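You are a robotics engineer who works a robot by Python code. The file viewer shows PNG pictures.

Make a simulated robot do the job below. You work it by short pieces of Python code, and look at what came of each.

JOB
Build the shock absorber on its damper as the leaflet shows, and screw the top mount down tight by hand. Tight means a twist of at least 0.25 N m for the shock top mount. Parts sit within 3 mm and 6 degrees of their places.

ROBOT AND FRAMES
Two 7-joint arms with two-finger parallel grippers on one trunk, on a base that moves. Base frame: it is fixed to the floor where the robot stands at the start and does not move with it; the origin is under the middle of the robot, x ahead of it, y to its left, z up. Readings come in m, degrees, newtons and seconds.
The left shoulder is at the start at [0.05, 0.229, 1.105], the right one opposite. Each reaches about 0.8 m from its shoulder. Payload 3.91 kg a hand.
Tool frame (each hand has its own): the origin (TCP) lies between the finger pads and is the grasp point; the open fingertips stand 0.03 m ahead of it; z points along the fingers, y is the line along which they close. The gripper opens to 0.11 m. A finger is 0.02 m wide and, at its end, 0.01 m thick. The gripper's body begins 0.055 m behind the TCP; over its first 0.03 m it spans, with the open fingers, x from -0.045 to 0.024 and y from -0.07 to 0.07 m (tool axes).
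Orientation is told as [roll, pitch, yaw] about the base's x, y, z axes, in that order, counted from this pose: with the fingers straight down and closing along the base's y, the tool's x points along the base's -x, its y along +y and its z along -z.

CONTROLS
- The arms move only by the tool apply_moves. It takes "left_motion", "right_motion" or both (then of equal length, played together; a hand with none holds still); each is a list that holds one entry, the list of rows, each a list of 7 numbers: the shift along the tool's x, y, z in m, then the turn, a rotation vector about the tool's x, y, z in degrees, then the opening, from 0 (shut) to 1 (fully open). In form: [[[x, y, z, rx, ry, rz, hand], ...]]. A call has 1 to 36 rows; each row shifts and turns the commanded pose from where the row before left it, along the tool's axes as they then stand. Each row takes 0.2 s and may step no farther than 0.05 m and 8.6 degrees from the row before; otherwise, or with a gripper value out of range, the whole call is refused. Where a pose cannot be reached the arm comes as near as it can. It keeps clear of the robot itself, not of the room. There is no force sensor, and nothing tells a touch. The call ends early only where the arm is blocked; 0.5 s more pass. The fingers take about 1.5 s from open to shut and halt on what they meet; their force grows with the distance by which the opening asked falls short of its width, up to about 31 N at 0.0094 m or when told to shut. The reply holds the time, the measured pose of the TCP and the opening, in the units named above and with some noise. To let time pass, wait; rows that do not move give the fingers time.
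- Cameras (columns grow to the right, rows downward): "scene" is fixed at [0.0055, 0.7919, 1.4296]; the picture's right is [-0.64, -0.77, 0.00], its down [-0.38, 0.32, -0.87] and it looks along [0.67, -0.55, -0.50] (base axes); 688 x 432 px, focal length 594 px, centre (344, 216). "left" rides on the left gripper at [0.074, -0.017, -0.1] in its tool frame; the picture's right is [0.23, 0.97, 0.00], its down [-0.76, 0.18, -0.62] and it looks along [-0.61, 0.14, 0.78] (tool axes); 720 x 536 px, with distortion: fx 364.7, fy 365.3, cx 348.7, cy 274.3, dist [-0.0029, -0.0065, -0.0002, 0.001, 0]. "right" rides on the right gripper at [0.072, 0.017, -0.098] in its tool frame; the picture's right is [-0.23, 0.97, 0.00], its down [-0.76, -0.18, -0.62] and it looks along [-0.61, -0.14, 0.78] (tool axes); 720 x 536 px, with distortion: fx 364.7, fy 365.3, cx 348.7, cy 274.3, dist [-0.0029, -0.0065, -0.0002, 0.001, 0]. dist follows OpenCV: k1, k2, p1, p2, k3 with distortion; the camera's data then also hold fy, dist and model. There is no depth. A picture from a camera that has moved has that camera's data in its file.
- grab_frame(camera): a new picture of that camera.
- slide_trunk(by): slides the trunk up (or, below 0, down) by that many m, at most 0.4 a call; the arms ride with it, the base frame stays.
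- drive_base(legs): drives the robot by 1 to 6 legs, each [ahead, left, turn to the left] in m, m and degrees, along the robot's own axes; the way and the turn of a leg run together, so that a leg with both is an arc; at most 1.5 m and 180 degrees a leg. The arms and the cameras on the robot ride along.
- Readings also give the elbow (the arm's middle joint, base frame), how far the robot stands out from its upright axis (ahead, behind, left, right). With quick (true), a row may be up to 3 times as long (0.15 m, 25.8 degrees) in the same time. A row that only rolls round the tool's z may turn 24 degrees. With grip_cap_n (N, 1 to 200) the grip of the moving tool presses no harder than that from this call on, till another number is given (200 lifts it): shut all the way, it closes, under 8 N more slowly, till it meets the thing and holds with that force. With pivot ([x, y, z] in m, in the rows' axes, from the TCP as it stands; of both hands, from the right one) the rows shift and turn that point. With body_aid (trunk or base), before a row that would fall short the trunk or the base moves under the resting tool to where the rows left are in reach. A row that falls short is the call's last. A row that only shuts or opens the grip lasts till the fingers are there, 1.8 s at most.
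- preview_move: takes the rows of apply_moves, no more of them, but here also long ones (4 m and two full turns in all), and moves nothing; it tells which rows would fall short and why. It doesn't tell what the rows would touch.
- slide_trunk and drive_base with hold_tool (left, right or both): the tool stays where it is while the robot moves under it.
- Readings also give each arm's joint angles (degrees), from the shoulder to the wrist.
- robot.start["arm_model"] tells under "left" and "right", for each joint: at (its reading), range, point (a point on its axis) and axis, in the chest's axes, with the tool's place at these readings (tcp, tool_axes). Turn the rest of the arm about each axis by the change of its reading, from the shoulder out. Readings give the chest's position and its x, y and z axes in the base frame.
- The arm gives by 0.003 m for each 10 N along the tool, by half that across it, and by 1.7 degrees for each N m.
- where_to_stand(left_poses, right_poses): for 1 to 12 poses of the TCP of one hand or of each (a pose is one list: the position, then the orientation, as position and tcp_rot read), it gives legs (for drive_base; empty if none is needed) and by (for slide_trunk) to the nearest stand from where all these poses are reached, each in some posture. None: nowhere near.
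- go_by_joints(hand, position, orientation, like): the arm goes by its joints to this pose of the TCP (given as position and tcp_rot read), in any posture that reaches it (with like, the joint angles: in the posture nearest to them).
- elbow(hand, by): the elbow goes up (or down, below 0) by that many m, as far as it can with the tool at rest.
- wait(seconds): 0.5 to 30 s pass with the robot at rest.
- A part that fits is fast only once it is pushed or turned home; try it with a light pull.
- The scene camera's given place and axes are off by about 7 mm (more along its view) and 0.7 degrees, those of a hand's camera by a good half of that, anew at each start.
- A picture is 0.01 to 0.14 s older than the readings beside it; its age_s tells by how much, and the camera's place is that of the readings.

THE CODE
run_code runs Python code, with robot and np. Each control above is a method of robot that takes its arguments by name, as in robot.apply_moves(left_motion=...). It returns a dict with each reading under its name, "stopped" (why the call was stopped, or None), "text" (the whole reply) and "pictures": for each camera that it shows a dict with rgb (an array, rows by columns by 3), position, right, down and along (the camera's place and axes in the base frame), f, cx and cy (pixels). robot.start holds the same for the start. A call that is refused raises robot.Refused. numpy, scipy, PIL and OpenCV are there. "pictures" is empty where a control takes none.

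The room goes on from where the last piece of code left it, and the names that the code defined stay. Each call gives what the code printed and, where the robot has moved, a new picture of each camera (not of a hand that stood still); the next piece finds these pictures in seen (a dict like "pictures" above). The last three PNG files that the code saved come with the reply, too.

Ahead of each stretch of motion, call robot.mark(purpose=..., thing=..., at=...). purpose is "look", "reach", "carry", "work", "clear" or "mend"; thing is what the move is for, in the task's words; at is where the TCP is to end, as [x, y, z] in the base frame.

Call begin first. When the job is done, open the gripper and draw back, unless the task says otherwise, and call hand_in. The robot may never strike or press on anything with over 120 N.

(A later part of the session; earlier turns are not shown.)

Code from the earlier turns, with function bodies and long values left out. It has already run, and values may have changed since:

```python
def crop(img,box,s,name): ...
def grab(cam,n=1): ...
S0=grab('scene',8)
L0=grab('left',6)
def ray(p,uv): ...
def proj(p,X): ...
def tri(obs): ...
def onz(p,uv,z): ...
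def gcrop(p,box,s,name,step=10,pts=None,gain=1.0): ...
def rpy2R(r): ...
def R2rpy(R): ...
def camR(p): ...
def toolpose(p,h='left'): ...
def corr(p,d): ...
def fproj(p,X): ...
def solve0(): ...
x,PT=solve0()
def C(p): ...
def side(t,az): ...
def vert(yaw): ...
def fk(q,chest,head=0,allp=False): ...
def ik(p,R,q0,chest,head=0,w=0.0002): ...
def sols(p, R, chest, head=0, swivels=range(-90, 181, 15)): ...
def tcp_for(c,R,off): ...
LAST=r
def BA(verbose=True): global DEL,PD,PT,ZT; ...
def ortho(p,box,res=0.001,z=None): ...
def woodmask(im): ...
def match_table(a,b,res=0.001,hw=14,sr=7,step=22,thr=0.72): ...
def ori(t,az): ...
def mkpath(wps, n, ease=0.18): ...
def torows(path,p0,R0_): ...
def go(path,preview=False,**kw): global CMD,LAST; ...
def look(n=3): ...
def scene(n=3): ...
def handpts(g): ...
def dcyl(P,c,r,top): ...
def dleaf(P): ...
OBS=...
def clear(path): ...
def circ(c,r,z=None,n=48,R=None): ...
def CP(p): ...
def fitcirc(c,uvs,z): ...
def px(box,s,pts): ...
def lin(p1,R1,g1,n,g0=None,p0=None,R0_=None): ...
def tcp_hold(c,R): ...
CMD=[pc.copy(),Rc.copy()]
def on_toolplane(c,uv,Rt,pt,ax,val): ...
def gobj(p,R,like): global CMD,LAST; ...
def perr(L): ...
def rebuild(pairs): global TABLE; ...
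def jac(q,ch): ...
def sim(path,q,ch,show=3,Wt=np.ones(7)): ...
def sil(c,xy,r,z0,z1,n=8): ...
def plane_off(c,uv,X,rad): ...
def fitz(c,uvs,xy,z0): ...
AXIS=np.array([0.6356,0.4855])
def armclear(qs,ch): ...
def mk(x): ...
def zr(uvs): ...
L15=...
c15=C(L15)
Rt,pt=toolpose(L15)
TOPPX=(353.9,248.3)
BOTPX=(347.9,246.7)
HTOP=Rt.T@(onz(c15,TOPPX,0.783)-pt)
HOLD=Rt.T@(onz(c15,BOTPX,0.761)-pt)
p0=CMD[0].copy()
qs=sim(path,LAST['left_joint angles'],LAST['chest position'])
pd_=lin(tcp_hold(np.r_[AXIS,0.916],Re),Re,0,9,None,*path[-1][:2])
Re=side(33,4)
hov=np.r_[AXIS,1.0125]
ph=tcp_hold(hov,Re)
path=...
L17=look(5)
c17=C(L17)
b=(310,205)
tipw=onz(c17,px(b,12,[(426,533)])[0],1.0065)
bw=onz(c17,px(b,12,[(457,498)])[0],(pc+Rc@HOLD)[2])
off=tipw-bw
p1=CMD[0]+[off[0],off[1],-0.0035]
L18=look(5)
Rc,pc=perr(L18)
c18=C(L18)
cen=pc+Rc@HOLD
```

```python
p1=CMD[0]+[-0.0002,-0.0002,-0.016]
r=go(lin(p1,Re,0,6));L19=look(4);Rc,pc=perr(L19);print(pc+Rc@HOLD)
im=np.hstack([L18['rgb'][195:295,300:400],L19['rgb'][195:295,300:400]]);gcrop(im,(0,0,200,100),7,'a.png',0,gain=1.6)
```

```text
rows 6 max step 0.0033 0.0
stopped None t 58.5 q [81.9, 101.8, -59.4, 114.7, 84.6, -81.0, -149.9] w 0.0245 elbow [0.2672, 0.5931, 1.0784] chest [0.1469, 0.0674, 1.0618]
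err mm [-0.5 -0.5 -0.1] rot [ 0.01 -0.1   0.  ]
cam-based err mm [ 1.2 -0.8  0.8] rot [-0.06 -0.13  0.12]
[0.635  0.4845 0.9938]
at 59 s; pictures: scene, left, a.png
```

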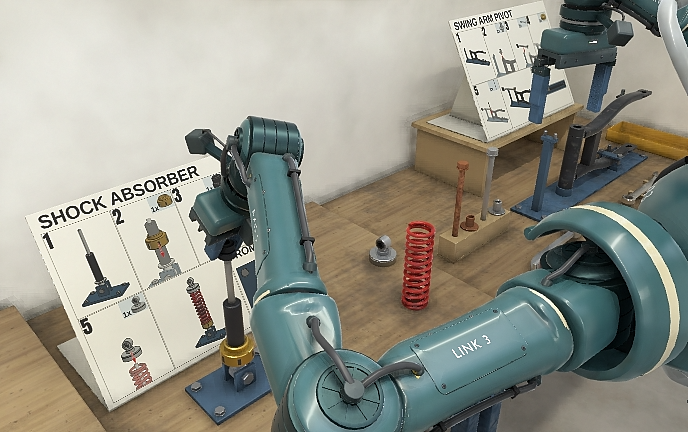

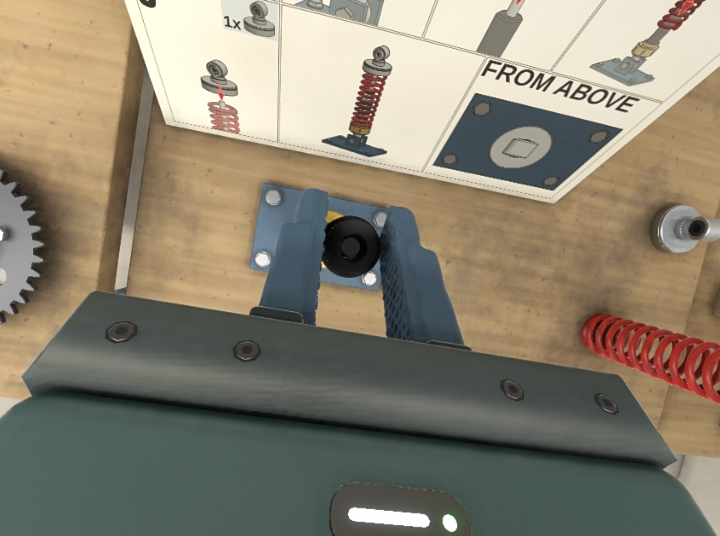

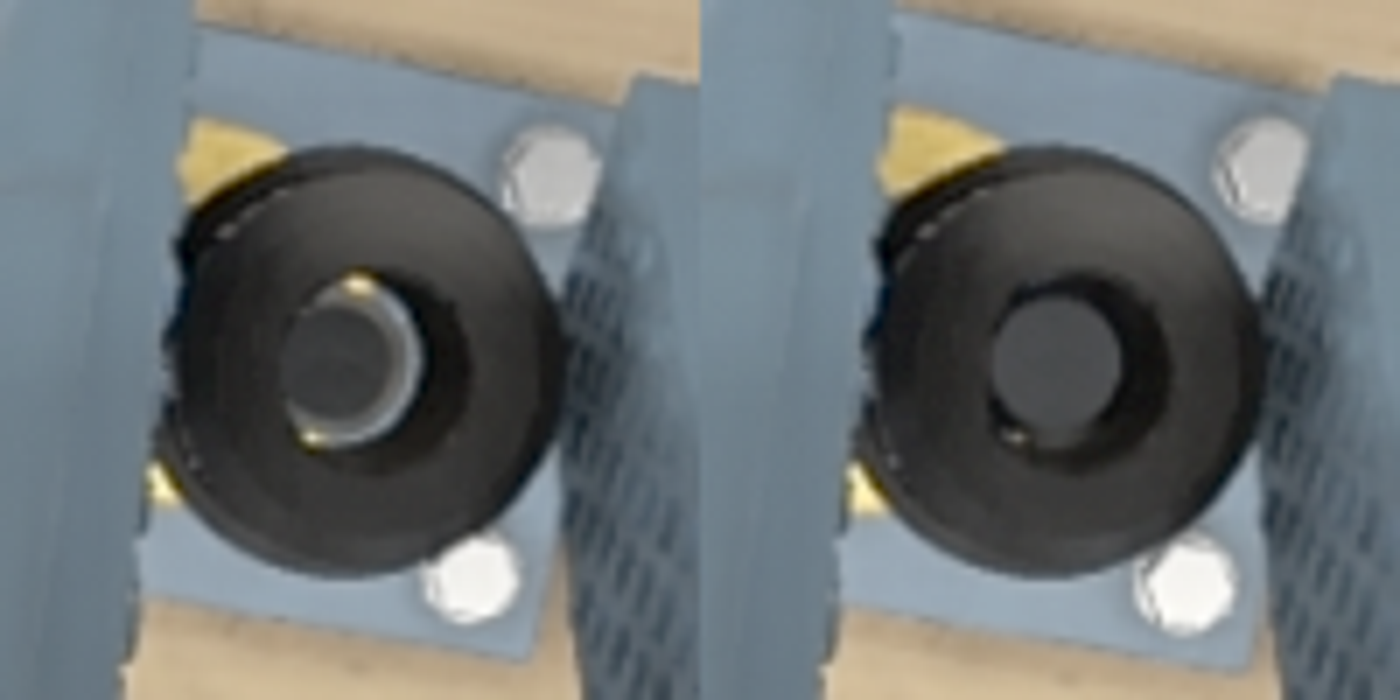

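```python
p1=CMD[0].copy();p1[2]=tcp_hold(np.r_[AXIS,0.9155],Re)[2]
r=go(lin(p1,Re,0,11));L20=look(4);Rc,pc=perr(L20);print(pc+Rc@HOLD);S20=scene(4)
im=np.hstack([L19['rgb'][190:310,300:420],L20['rgb'][190:310,300:420]]);gcrop(im,(0,0,240,120),6,'a.png',0,gain=1.6)
gcrop(S20,(195,230,285,380),7,'b.png',10,gain=1.4)
```

```text
rows 11 max step 0.0088 0.0
stopped None t 61.1 q [75.6, 106.1, -69.7, 118.8, 79.1, -65.1, -146.7] w 0.0245 elbow [0.2454, 0.5929, 1.0867] chest [0.1467, 0.0672, 1.0619]
err mm [-0.1 -0.7  0.7] rot [-0.24 -0.22 -0.06]
cam-based err mm [0.7 1.2 1.9] rot [-0.03 -0.24  0.  ]
[0.6346 0.4865 0.9174]
at 61 s; pictures: scene, left, a.png, b.png
```

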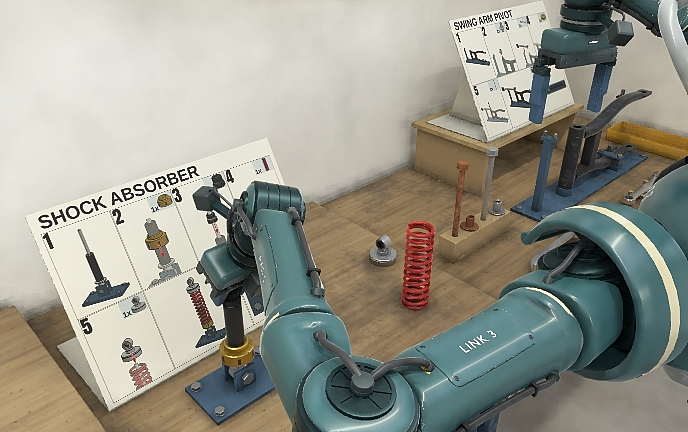

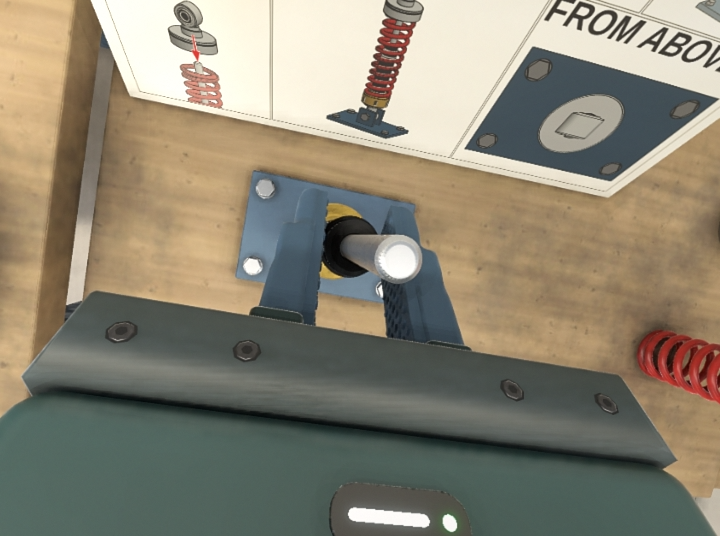

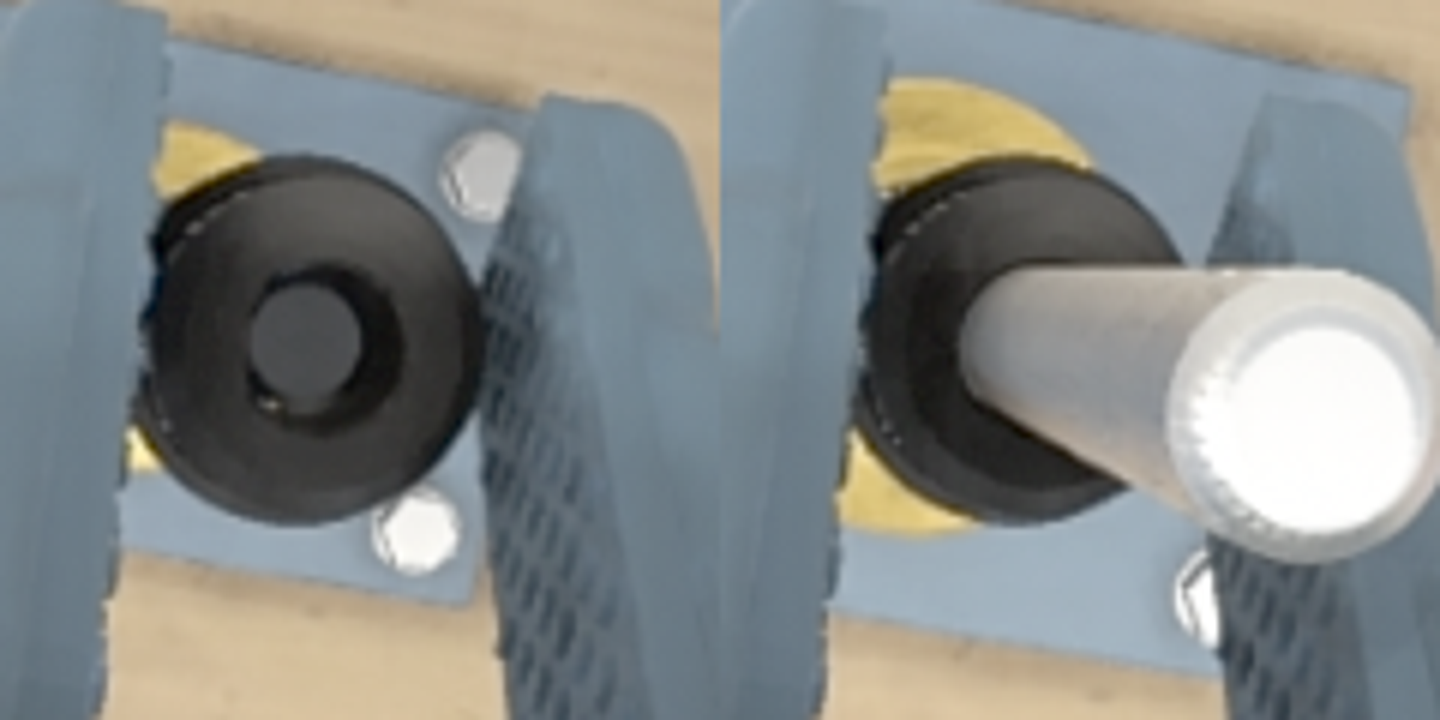

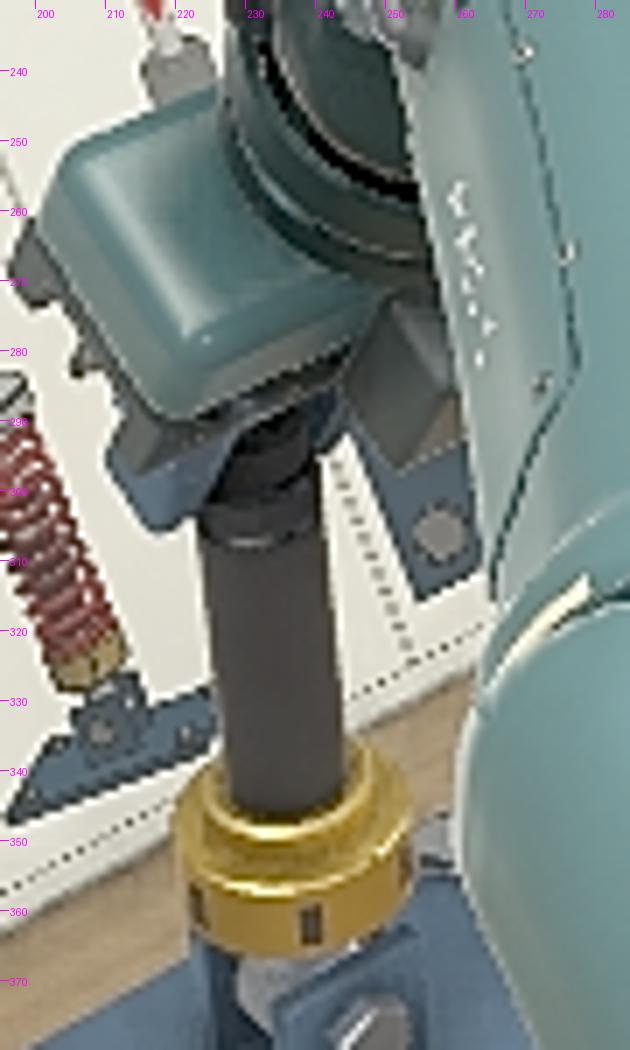

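```python
OBS['body']=(AXIS,0.0135,0.94)
SPR=np.array([0.6074,0.137,0.920]);Rs=side(33,-12)
pgs=tcp_for(SPR+[0,0,-0.019],Rs,0.008);pres=pgs+[0,0,0.058]
p0=CMD[0].copy();rel=[(p0,Re,0.48)]
path=mkpath([(0,p0,33,4,0.48),(0.25,p0+[-0.05,-0.003,0.022],33,3,0.55),(0.42,[0.58,0.40,0.985],33,0,0.65),(0.75,[0.598,0.2,0.995],33,-9,0.72),(1,pres,33,-12,0.72)],20)
print(clear(path[3:]));qs=sim(path,LAST['left_joint angles'],LAST['chest position']);print(armclear(qs,LAST['chest position']))
print([(clear([w])['rod'],clear([w])['body']) for w in path[:10]])
_=sim(lin(pgs,Rs,0.7,3,None,*path[-1][:2]),qs[-1],LAST['chest position'])
r=go(rel+path,True)
```

```text
{'spring': 0.02, 'rod': 0.027, 'body': 0.021, 'mount': 0.174, 'rust': 0.165, 'collar': 0.086, 'leaf': 0.179, 'table': 0.171}
3 [  77.  111.  -69.  123.   81.  -65. -148.] E [0.22 0.59 1.09] err 0.0
6 [  78.  115.  -67.  126.   85.  -68. -149.] E [0.2  0.59 1.09] err 0.0
9 [  78.  103.  -60.  135.   82.  -78. -133.] E [0.26 0.59 1.08] err 0.0
12 [  80.   77.  -57.  137.   75.  -94. -117.] E [0.39 0.55 1.06] err 0.0
15 [  83.   57.  -61.  133.   70. -101. -109.] E [0.48 0.49 1.05] err 0.0
18 [  82.   49.  -65.  131.   65. -101. -106.] E [0.5  0.45 1.04] err 0.0
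20 [  81.   48.  -66.  131.   63. -100. -105.] E [0.51 0.45 1.04] err 0.0
max joint step [1.3 9.7 3.  3.5 2.2 5.7 6.2]
{'spring': 0.155, 'rod': 0.073, 'body': 0.095, 'mount': 0.333, 'rust': 0.276, 'collar': 0.158, 'leaf': 0.263, 'rhand': 0.07}
[(0.016, 0.013), (0.02, 0.012), (0.021, 0.014), (0.029, 0.021), (0.035, 0.028), (0.036, 0.031), (0.027, 0.026), (0.031, 0.033), (0.054, 0.054), (0.086, 0.084)]
3 [  74.   50.  -71.  132.   54.  -95. -104.] E [0.5  0.45 1.01] err 0.0
max joint step [2.9 0.7 2.2 0.7 3.9 2.3 0.6]
rows 21 max step 0.0399 1.8
every row is in reach
at 61 s; pictures: scene
```

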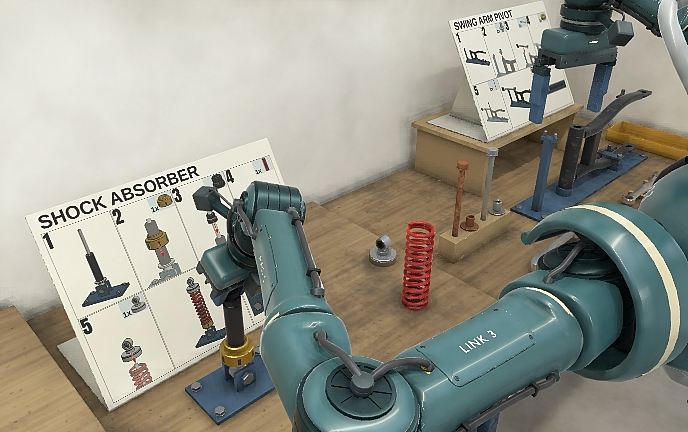

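```python
robot.mark(purpose='reach',thing='red spring',at=[float(v) for v in pgs])
r=go(rel+path);L21=look(4);perr(L21);S21=scene(5)
gcrop(S21,(195,235,285,380),7,'a.png',10,gain=1.5,pts=fproj(C(S21),np.r_[circ(AXIS,0.0125,0.9165,16),circ(AXIS,0.009,0.9385,12)]))
c21=C(L21);uv=fproj(c21,SPR)[0];print(uv)
gcrop(L21,(270,170,430,330),6.5,'b.png',10,pts=fproj(c21,circ(SPR,0.026)))
```

```text
rows 21 max step 0.0399 1.8
stopped None t 66.1 q [84.3, 48.1, -69.1, 130.6, 64.8, -99.1, -103.8] w 0.0796 elbow [0.5048, 0.4494, 1.0442] chest [0.1491, 0.0699, 1.0585]
err mm [-0.5 -0.5 -0.3] rot [-0.  -0.   0.1]
cam-based err mm [-0.2 -0.6  0.7] rot [-0.05 -0.07  0.26]
[342.7153 244.5146]
at 66 s; pictures: scene, left, a.png, b.png
```

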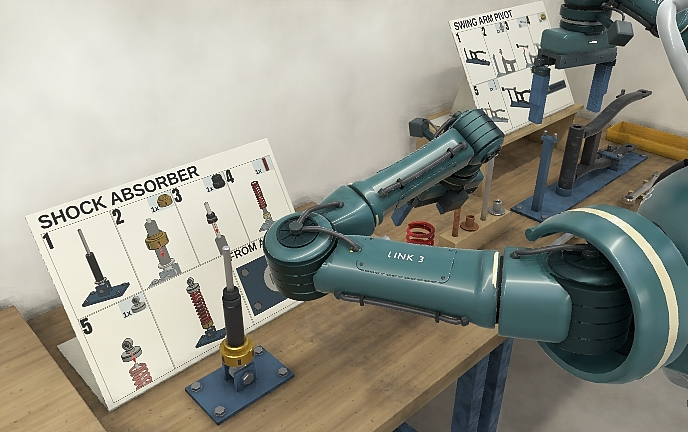

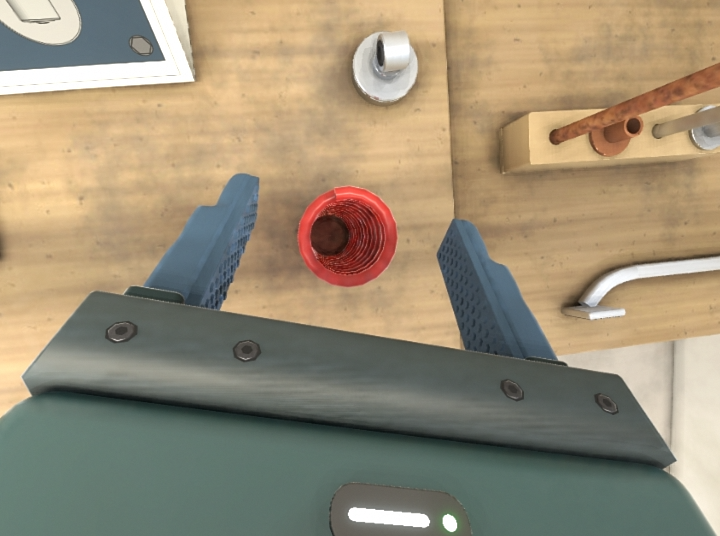

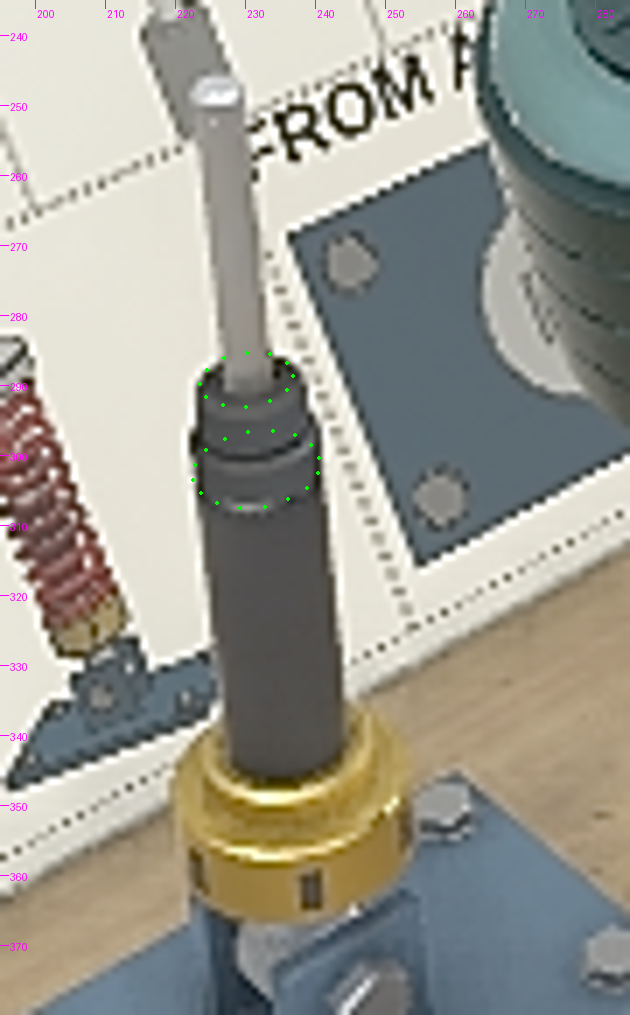

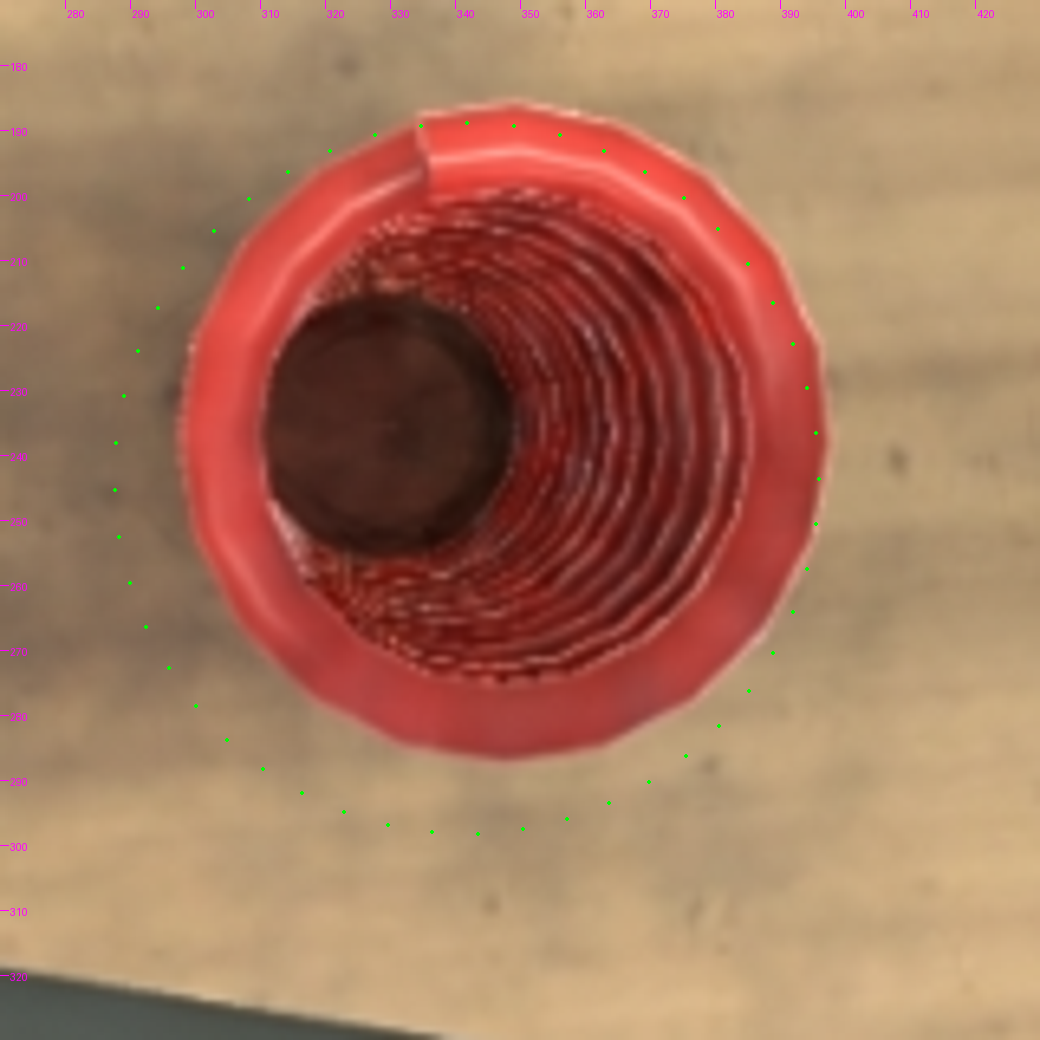

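```python
b=(270,170)
OUT=px(b,6.5,[(177,435),(240,245),(340,157),(515,102),(700,175),(818,345),(829,440),(770,620),(605,745),(505,760),(320,700),(197,550)])
INN=px(b,6.5,[(262,420),(300,315),(480,200),(650,240),(752,430),(700,590),(500,686),(310,585)])
for z in(0.910,0.914,0.918): print(z,fitcirc(c21,OUT,z),fitcirc(c21,INN,z))
print('bottom',fitcirc(c21,px(b,6.5,[(263,425),(300,322),(385,293),(475,325),(518,425),(480,520),(385,558),(300,525)]),0.763))
sxy=fitcirc(c21,OUT,0.914)[0][:2]
print('scene top',fitz(C(S0),px((290,210),8,[(930,165),(950,110),(1040,87),(1130,110),(1165,160),(1130,205),(1050,222),(970,205)]),sxy,0.915))
print('L0 top',fitz(CP(L0),px((50,110),6,[(127,425),(160,365),(240,345),(340,375),(420,450),(437,520),(400,580),(320,602),(220,570),(150,500)]),sxy,0.915))
gcrop(S0,(395,212,445,320),10,'a.png',10,pts=fproj(C(S0),np.r_[circ(sxy,0.0245,0.914,24),circ(sxy,0.0245,0.763,24)]))
gcrop(L21,(335,15,435,115),10,'b.png',10)
```

```text
0.91 (array([0.6106, 0.1331, 0.0253]), np.float64(0.00041)) (array([0.6102, 0.133 , 0.019 ]), np.float64(0.00025))
0.914 (array([0.6106, 0.1336, 0.0248]), np.float64(0.0004)) (array([0.6102, 0.1335, 0.0186]), np.float64(0.00025))
0.918 (array([0.6107, 0.134 , 0.0242]), np.float64(0.00039)) (array([0.6103, 0.1339, 0.0182]), np.float64(0.00024))
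bottom (array([0.6109, 0.1327, 0.0182]), np.float64(0.00075))
scene top (array([0.9157, 0.0268]), np.float64(0.0028786648953868996))
L0 top (array([0.915 , 0.0259]), np.float64(0.0030986319321838103))
at 66 s; pictures: a.png, b.png
```

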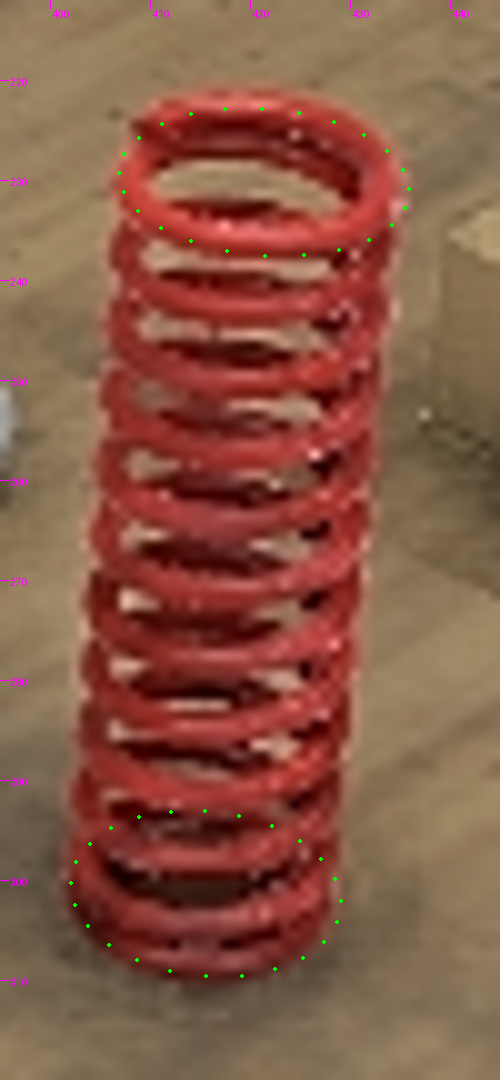

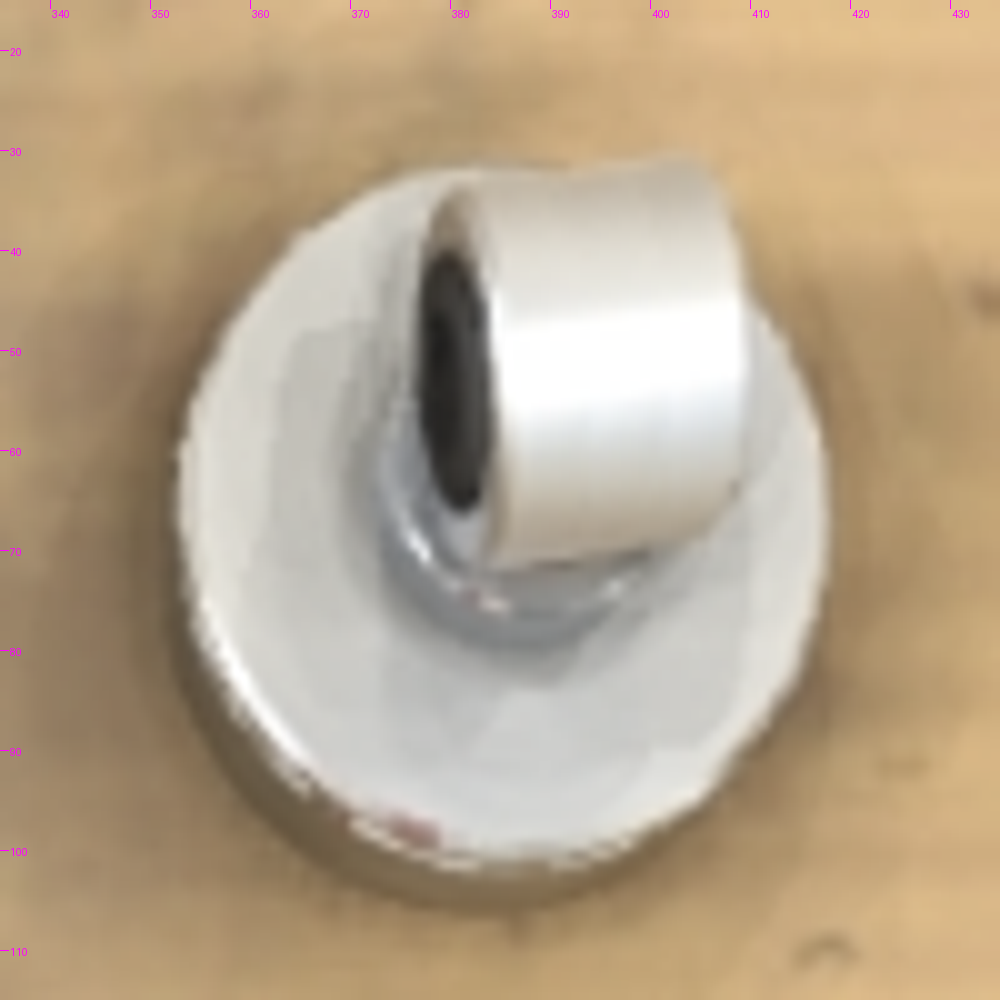

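```python
sxy=np.array([0.6106,0.1333]);pgs=tcp_for(np.r_[sxy,0.898],Rs,0.006)+[0,0.0005,0]
path=lin(pgs,Rs,0.64,6,0.72)
r=go(path+[(pgs,Rs,0.64),(pgs,Rs,0.0)]);L22=look(4);Rt,pt=perr(L22);c22=C(L22)
HOLD=Rt.T@(np.r_[sxy,0.760]-pt);print(HOLD)
gcrop(L22,(270,165,450,345),5.5,'a.png',10,pts=fproj(c22,np.r_[circ(sxy,0.0248,0.914),circ(sxy,0.0185,0.763,24)]))
Rf=side(33,4);hov=tcp_hold(np.r_[AXIS,1.022],Rf)
for dz in(0,0.1):
    p0=CMD[0]+[0,0,dz];ch=np.array(LAST['chest position'])+[0,0,dz]
    pa=mkpath([(0,p0,33,-12,0),(0.3,[0.615,0.16,1.04],33,-10,0),(0.7,[0.63,0.35,1.165],33,-1,0),(1,hov,33,4,0)],20)
    qs=sim(pa,LAST['left_joint angles'],ch,4);_=sim(lin(tcp_hold(np.r_[AXIS,0.838],Rf),Rf,0,8,None,*pa[-1][:2]),qs[-1],ch,4)
```

```text
rows 8 max step 0.0128 0.0
stopped None t 68.8 q [76.8, 49.1, -74.8, 131.1, 54.3, -93.2, -102.7] w 0.0496 elbow [0.5013, 0.4523, 1.0117] chest [0.1491, 0.0699, 1.0585]
err mm [ 0.5 -0.9 -0.3] rot [-0. -0.  0.]
cam-based err mm [0.3 0.7 0.9] rot [0.09 0.03 0.13]
[-0.0756  0.0015  0.1226]
4 [  86.   48.  -68.  129.   67. -100. -105.] E [0.51 0.45 1.05] err 0.0
8 [  96.   51.  -60.  122.   79. -108. -112.] E [0.5  0.46 1.09] err 0.0
12 [ 105.   63.  -54.  111.   85. -115. -129.] E [0.45 0.52 1.11] err 0.0
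16 [ 107.   76.  -54.  104.   84. -114. -144.] E [0.39 0.55 1.1 ] err 0.0
20 [ 107.   81.  -54.   97.   81. -113. -155.] E [0.37 0.57 1.09] err 0.0
max joint step [3.1 3.6 2.5 3.  4.3 2.3 4.7]
4 [  97.   95.  -62.  109.   84.  -94. -152.] E [0.3  0.59 1.07] err 0.0
8 [  90.  103.  -74.  117.   81.  -76. -149.] E [0.26 0.59 1.06] err 0.0
max joint step [2.7 3.9 3.4 3.5 1.2 5.9 0.9]
4 [  78.   50.  -73.  131.   57.  -94. -104.] E [0.5  0.46 1.12] err 0.0
8 [  83.   57.  -68.  131.   66.  -96. -108.] E [0.48 0.49 1.14] err 0.0
12 [  91.   74.  -58.  125.   81. -100. -125.] E [0.41 0.55 1.17] err 0.0
16 [  91.   89.  -56.  117.   84.  -95. -141.] E [0.33 0.58 1.17] err 0.0
20 [  90.   96.  -57.  110.   85.  -92. -151.] E [0.3  0.59 1.17] err 0.0
max joint step [2.3 4.6 2.9 2.5 4.4 1.5 5. ]
4 [  83.  104.  -70.  117.   81.  -73. -149.] E [0.26 0.59 1.17] err 0.0
8 [  77.  105.  -83.  119.   71.  -56. -143.] E [0.25 0.59 1.17] err 0.0
max joint step [2.  2.2 4.  2.  2.8 5.7 1.6]
at 69 s; pictures: scene, left, a.png
```

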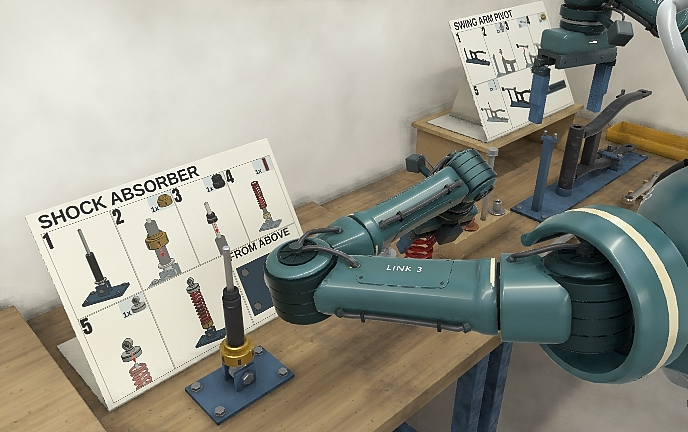

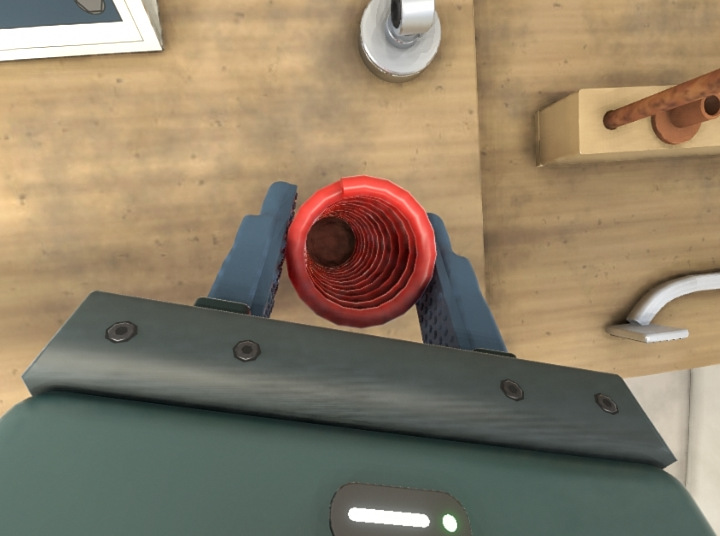

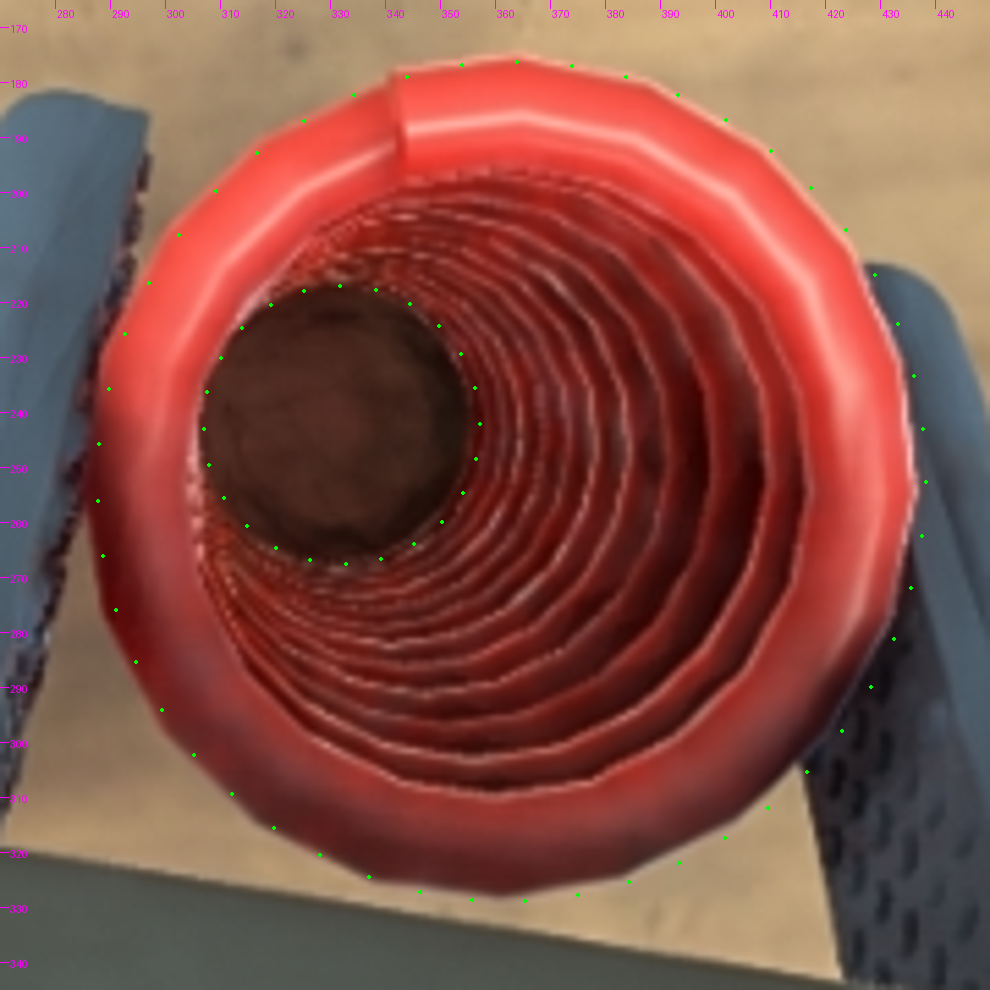

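```python
robot.mark(purpose='carry',thing='red spring',at=[float(v) for v in tcp_hold(np.r_[AXIS,0.838],Rf)])
z0=LAST['chest position'][2]
r=robot.slide_trunk(by=0.11);LAST=r;print(r['stopped'],r['left_position'],r['chest position'],r['left_width'])
CMD[0]=CMD[0]+[0,0,0.11];L23=look(3);perr(L23)
im=np.hstack([L22['rgb'][165:345,270:450],L23['rgb'][165:345,270:450]]);gcrop(im,(0,0,360,180),4,'a.png',0)
```

```text
None [0.6077, 0.134, 1.0113] [0.1472, 0.068, 1.1677] 0.0496
cam-based err mm [ 0.5 -0.2  1.2] rot [0.09 0.02 0.13]
at 71 s; pictures: scene, right, left, a.png
```

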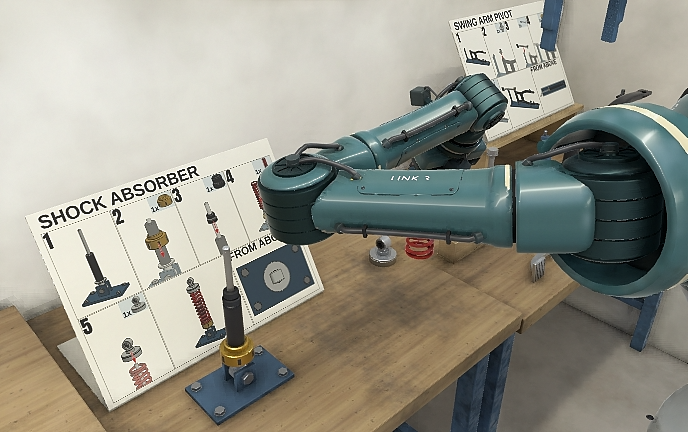

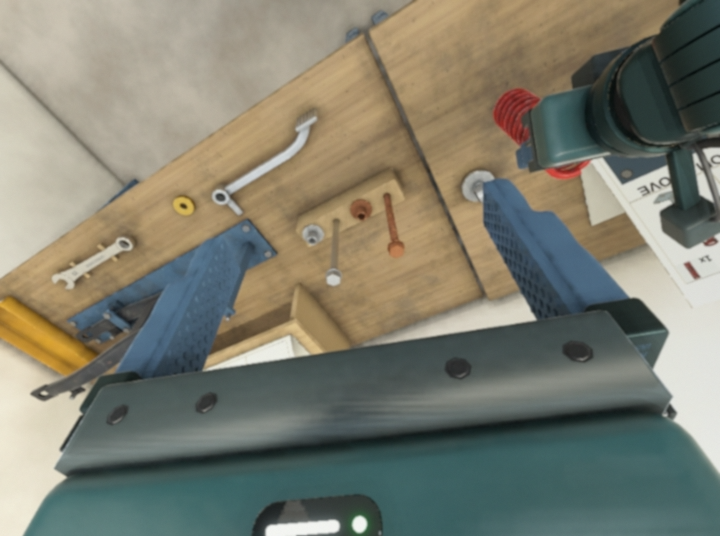

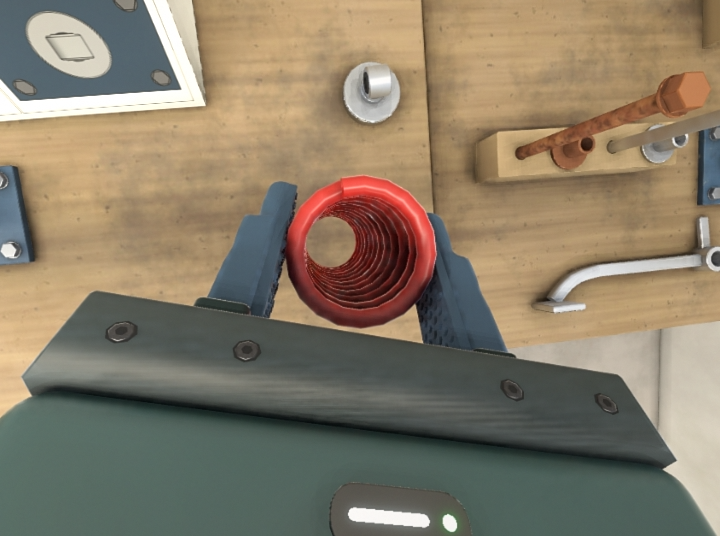

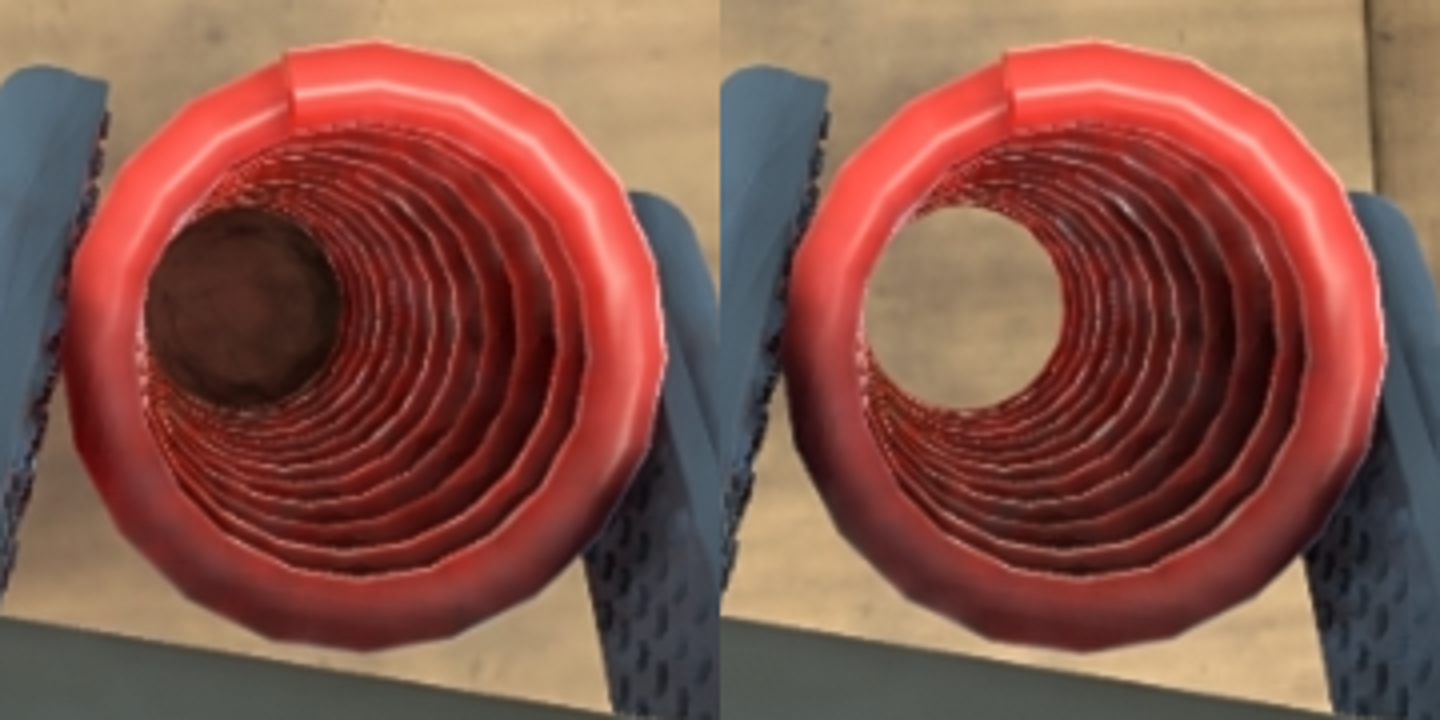

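```python
SB=fitcirc(c22,px((270,165),4,[(145,310),(245,207),(343,308),(245,409),(315,238),(315,378)]),0.763);print(SB)
HOLD=Rt.T@(np.r_[SB[0][:2],0.760]-pt);print(HOLD)
AX2=np.array([0.6343,0.4848])
hov=tcp_hold(np.r_[AX2,1.022],Rf);p0=CMD[0].copy()
pa=mkpath([(0,p0,33,-12,0),(0.3,[0.615,0.20,1.10],33,-9,0),(0.68,[0.626,0.38,1.172],33,0,0),(1,hov,33,4,0)],20)
print([(p+R@HOLD).round(3) for p,R,g in pa[10:]])
r=go(pa,True)
if 'every row' in r['text']:
    r=go(pa);L24=look(4);Rc,pc=perr(L24);c24=C(L24);cen=pc+Rc@HOLD;print(cen)
    gcrop(L24,(295,205,375,280),12,'a.png',10,pts=fproj(c24,np.r_[circ(cen+[0,0,0.003],0.0185,n=24),circ(cen,0.004,1.0065,n=12),circ(cen,0.0127,0.925,n=24)]))
```

```text
(array([0.6108, 0.1342, 0.0183]), np.float64(0.00015))
[-0.0756  0.0005  0.1226]
[array([0.626, 0.321, 1.017]), array([0.628, 0.351, 1.025]), array([0.629, 0.376, 1.028]), array([0.63 , 0.398, 1.028]), array([0.631, 0.419, 1.028]), array([0.632, 0.439, 1.027]), array([0.633, 0.457, 1.026]), array([0.634, 0.471, 1.024]), array([0.634, 0.48 , 1.023]), array([0.634, 0.485, 1.022])]
rows 20 max step 0.0335 1.6
every row is in reach
rows 20 max step 0.0335 1.6
stopped None t 75.0 q [85.1, 97.9, -54.8, 111.3, 85.5, -89.3, -151.3] w 0.0496 elbow [0.283, 0.5878, 1.1796] chest [0.1471, 0.0683, 1.1677]
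err mm [-1.7  0.5  0. ] rot [ 0.08  0.01 -0.15]
cam-based err mm [0.1 1.  0.9] rot [ 0.19  0.04 -0.18]
[0.6343 0.4862 1.0229]
at 75 s; pictures: scene, left, a.png
```

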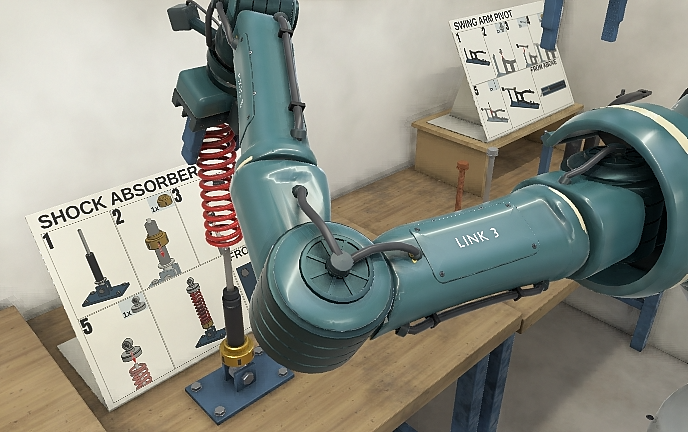

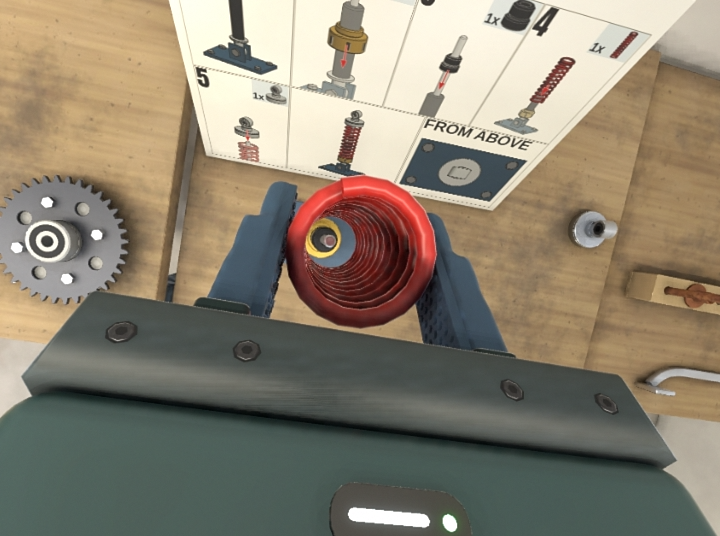

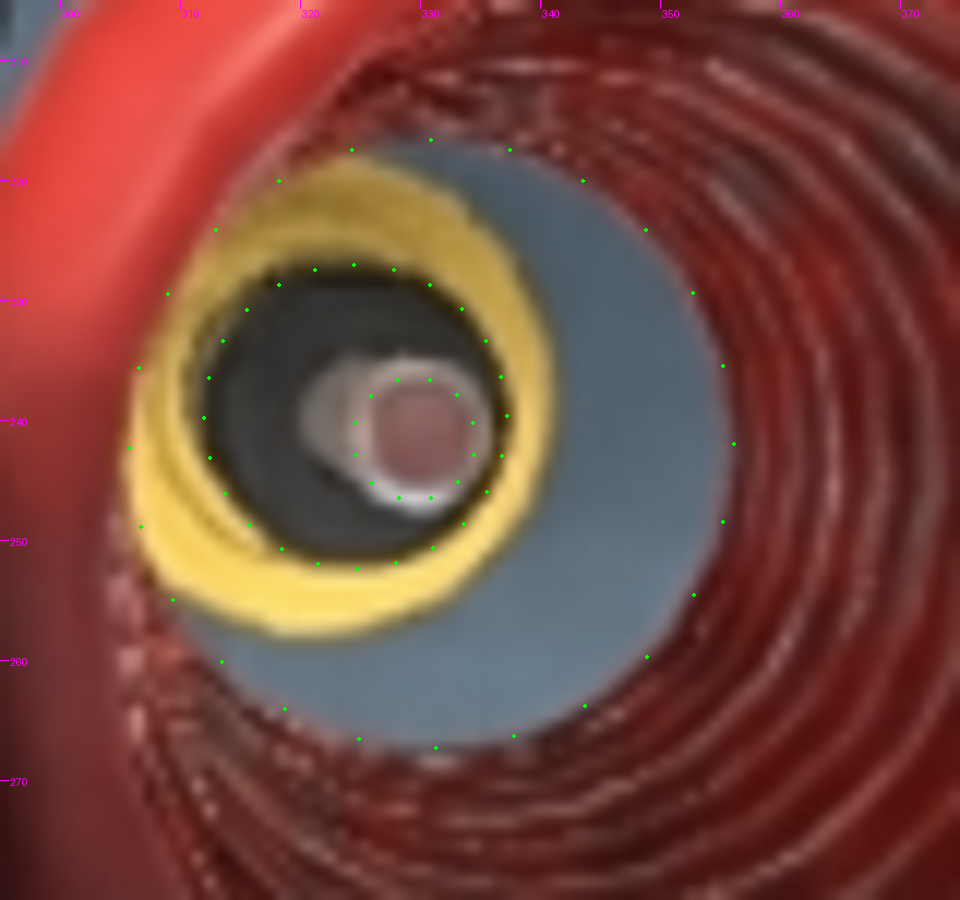

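```python
p1=CMD[0]+[0.0002,-0.0002,0];p1[2]=tcp_hold(np.r_[AX2,0.852],Rf)[2]
r=go(lin(p1,Rf,0,13));L25=look(4);Rc,pc=perr(L25);c25=C(L25);cen=pc+Rc@HOLD;print(cen);S25=scene(4)
gcrop(L25,(285,195,395,295),9,'a.png',10,gain=1.3,pts=fproj(c25,np.r_[circ(cen+[0,0,0.003],0.0185,n=24),circ(cen,0.004,1.0065,n=12),circ(cen,0.0127,0.925,n=24)]))
gcrop(S25,(195,230,285,380),7,'b.png',10,gain=1.2)
```

```text
rows 13 max step 0.0163 0.0
stopped None t 78.1 q [78.5, 105.4, -83.8, 119.1, 71.2, -56.5, -143.4] w 0.0496 elbow [0.2508, 0.5908, 1.1843] chest [0.1486, 0.0696, 1.1698]
err mm [-0.5 -0.2 -0.9] rot [-0.01  0.2  -0.3 ]
cam-based err mm [-0.4  0.9  0.2] rot [ 0.09 -0.02 -0.1 ]
[0.6341 0.4857 0.8522]
at 78 s; pictures: scene, left, a.png, b.png
```

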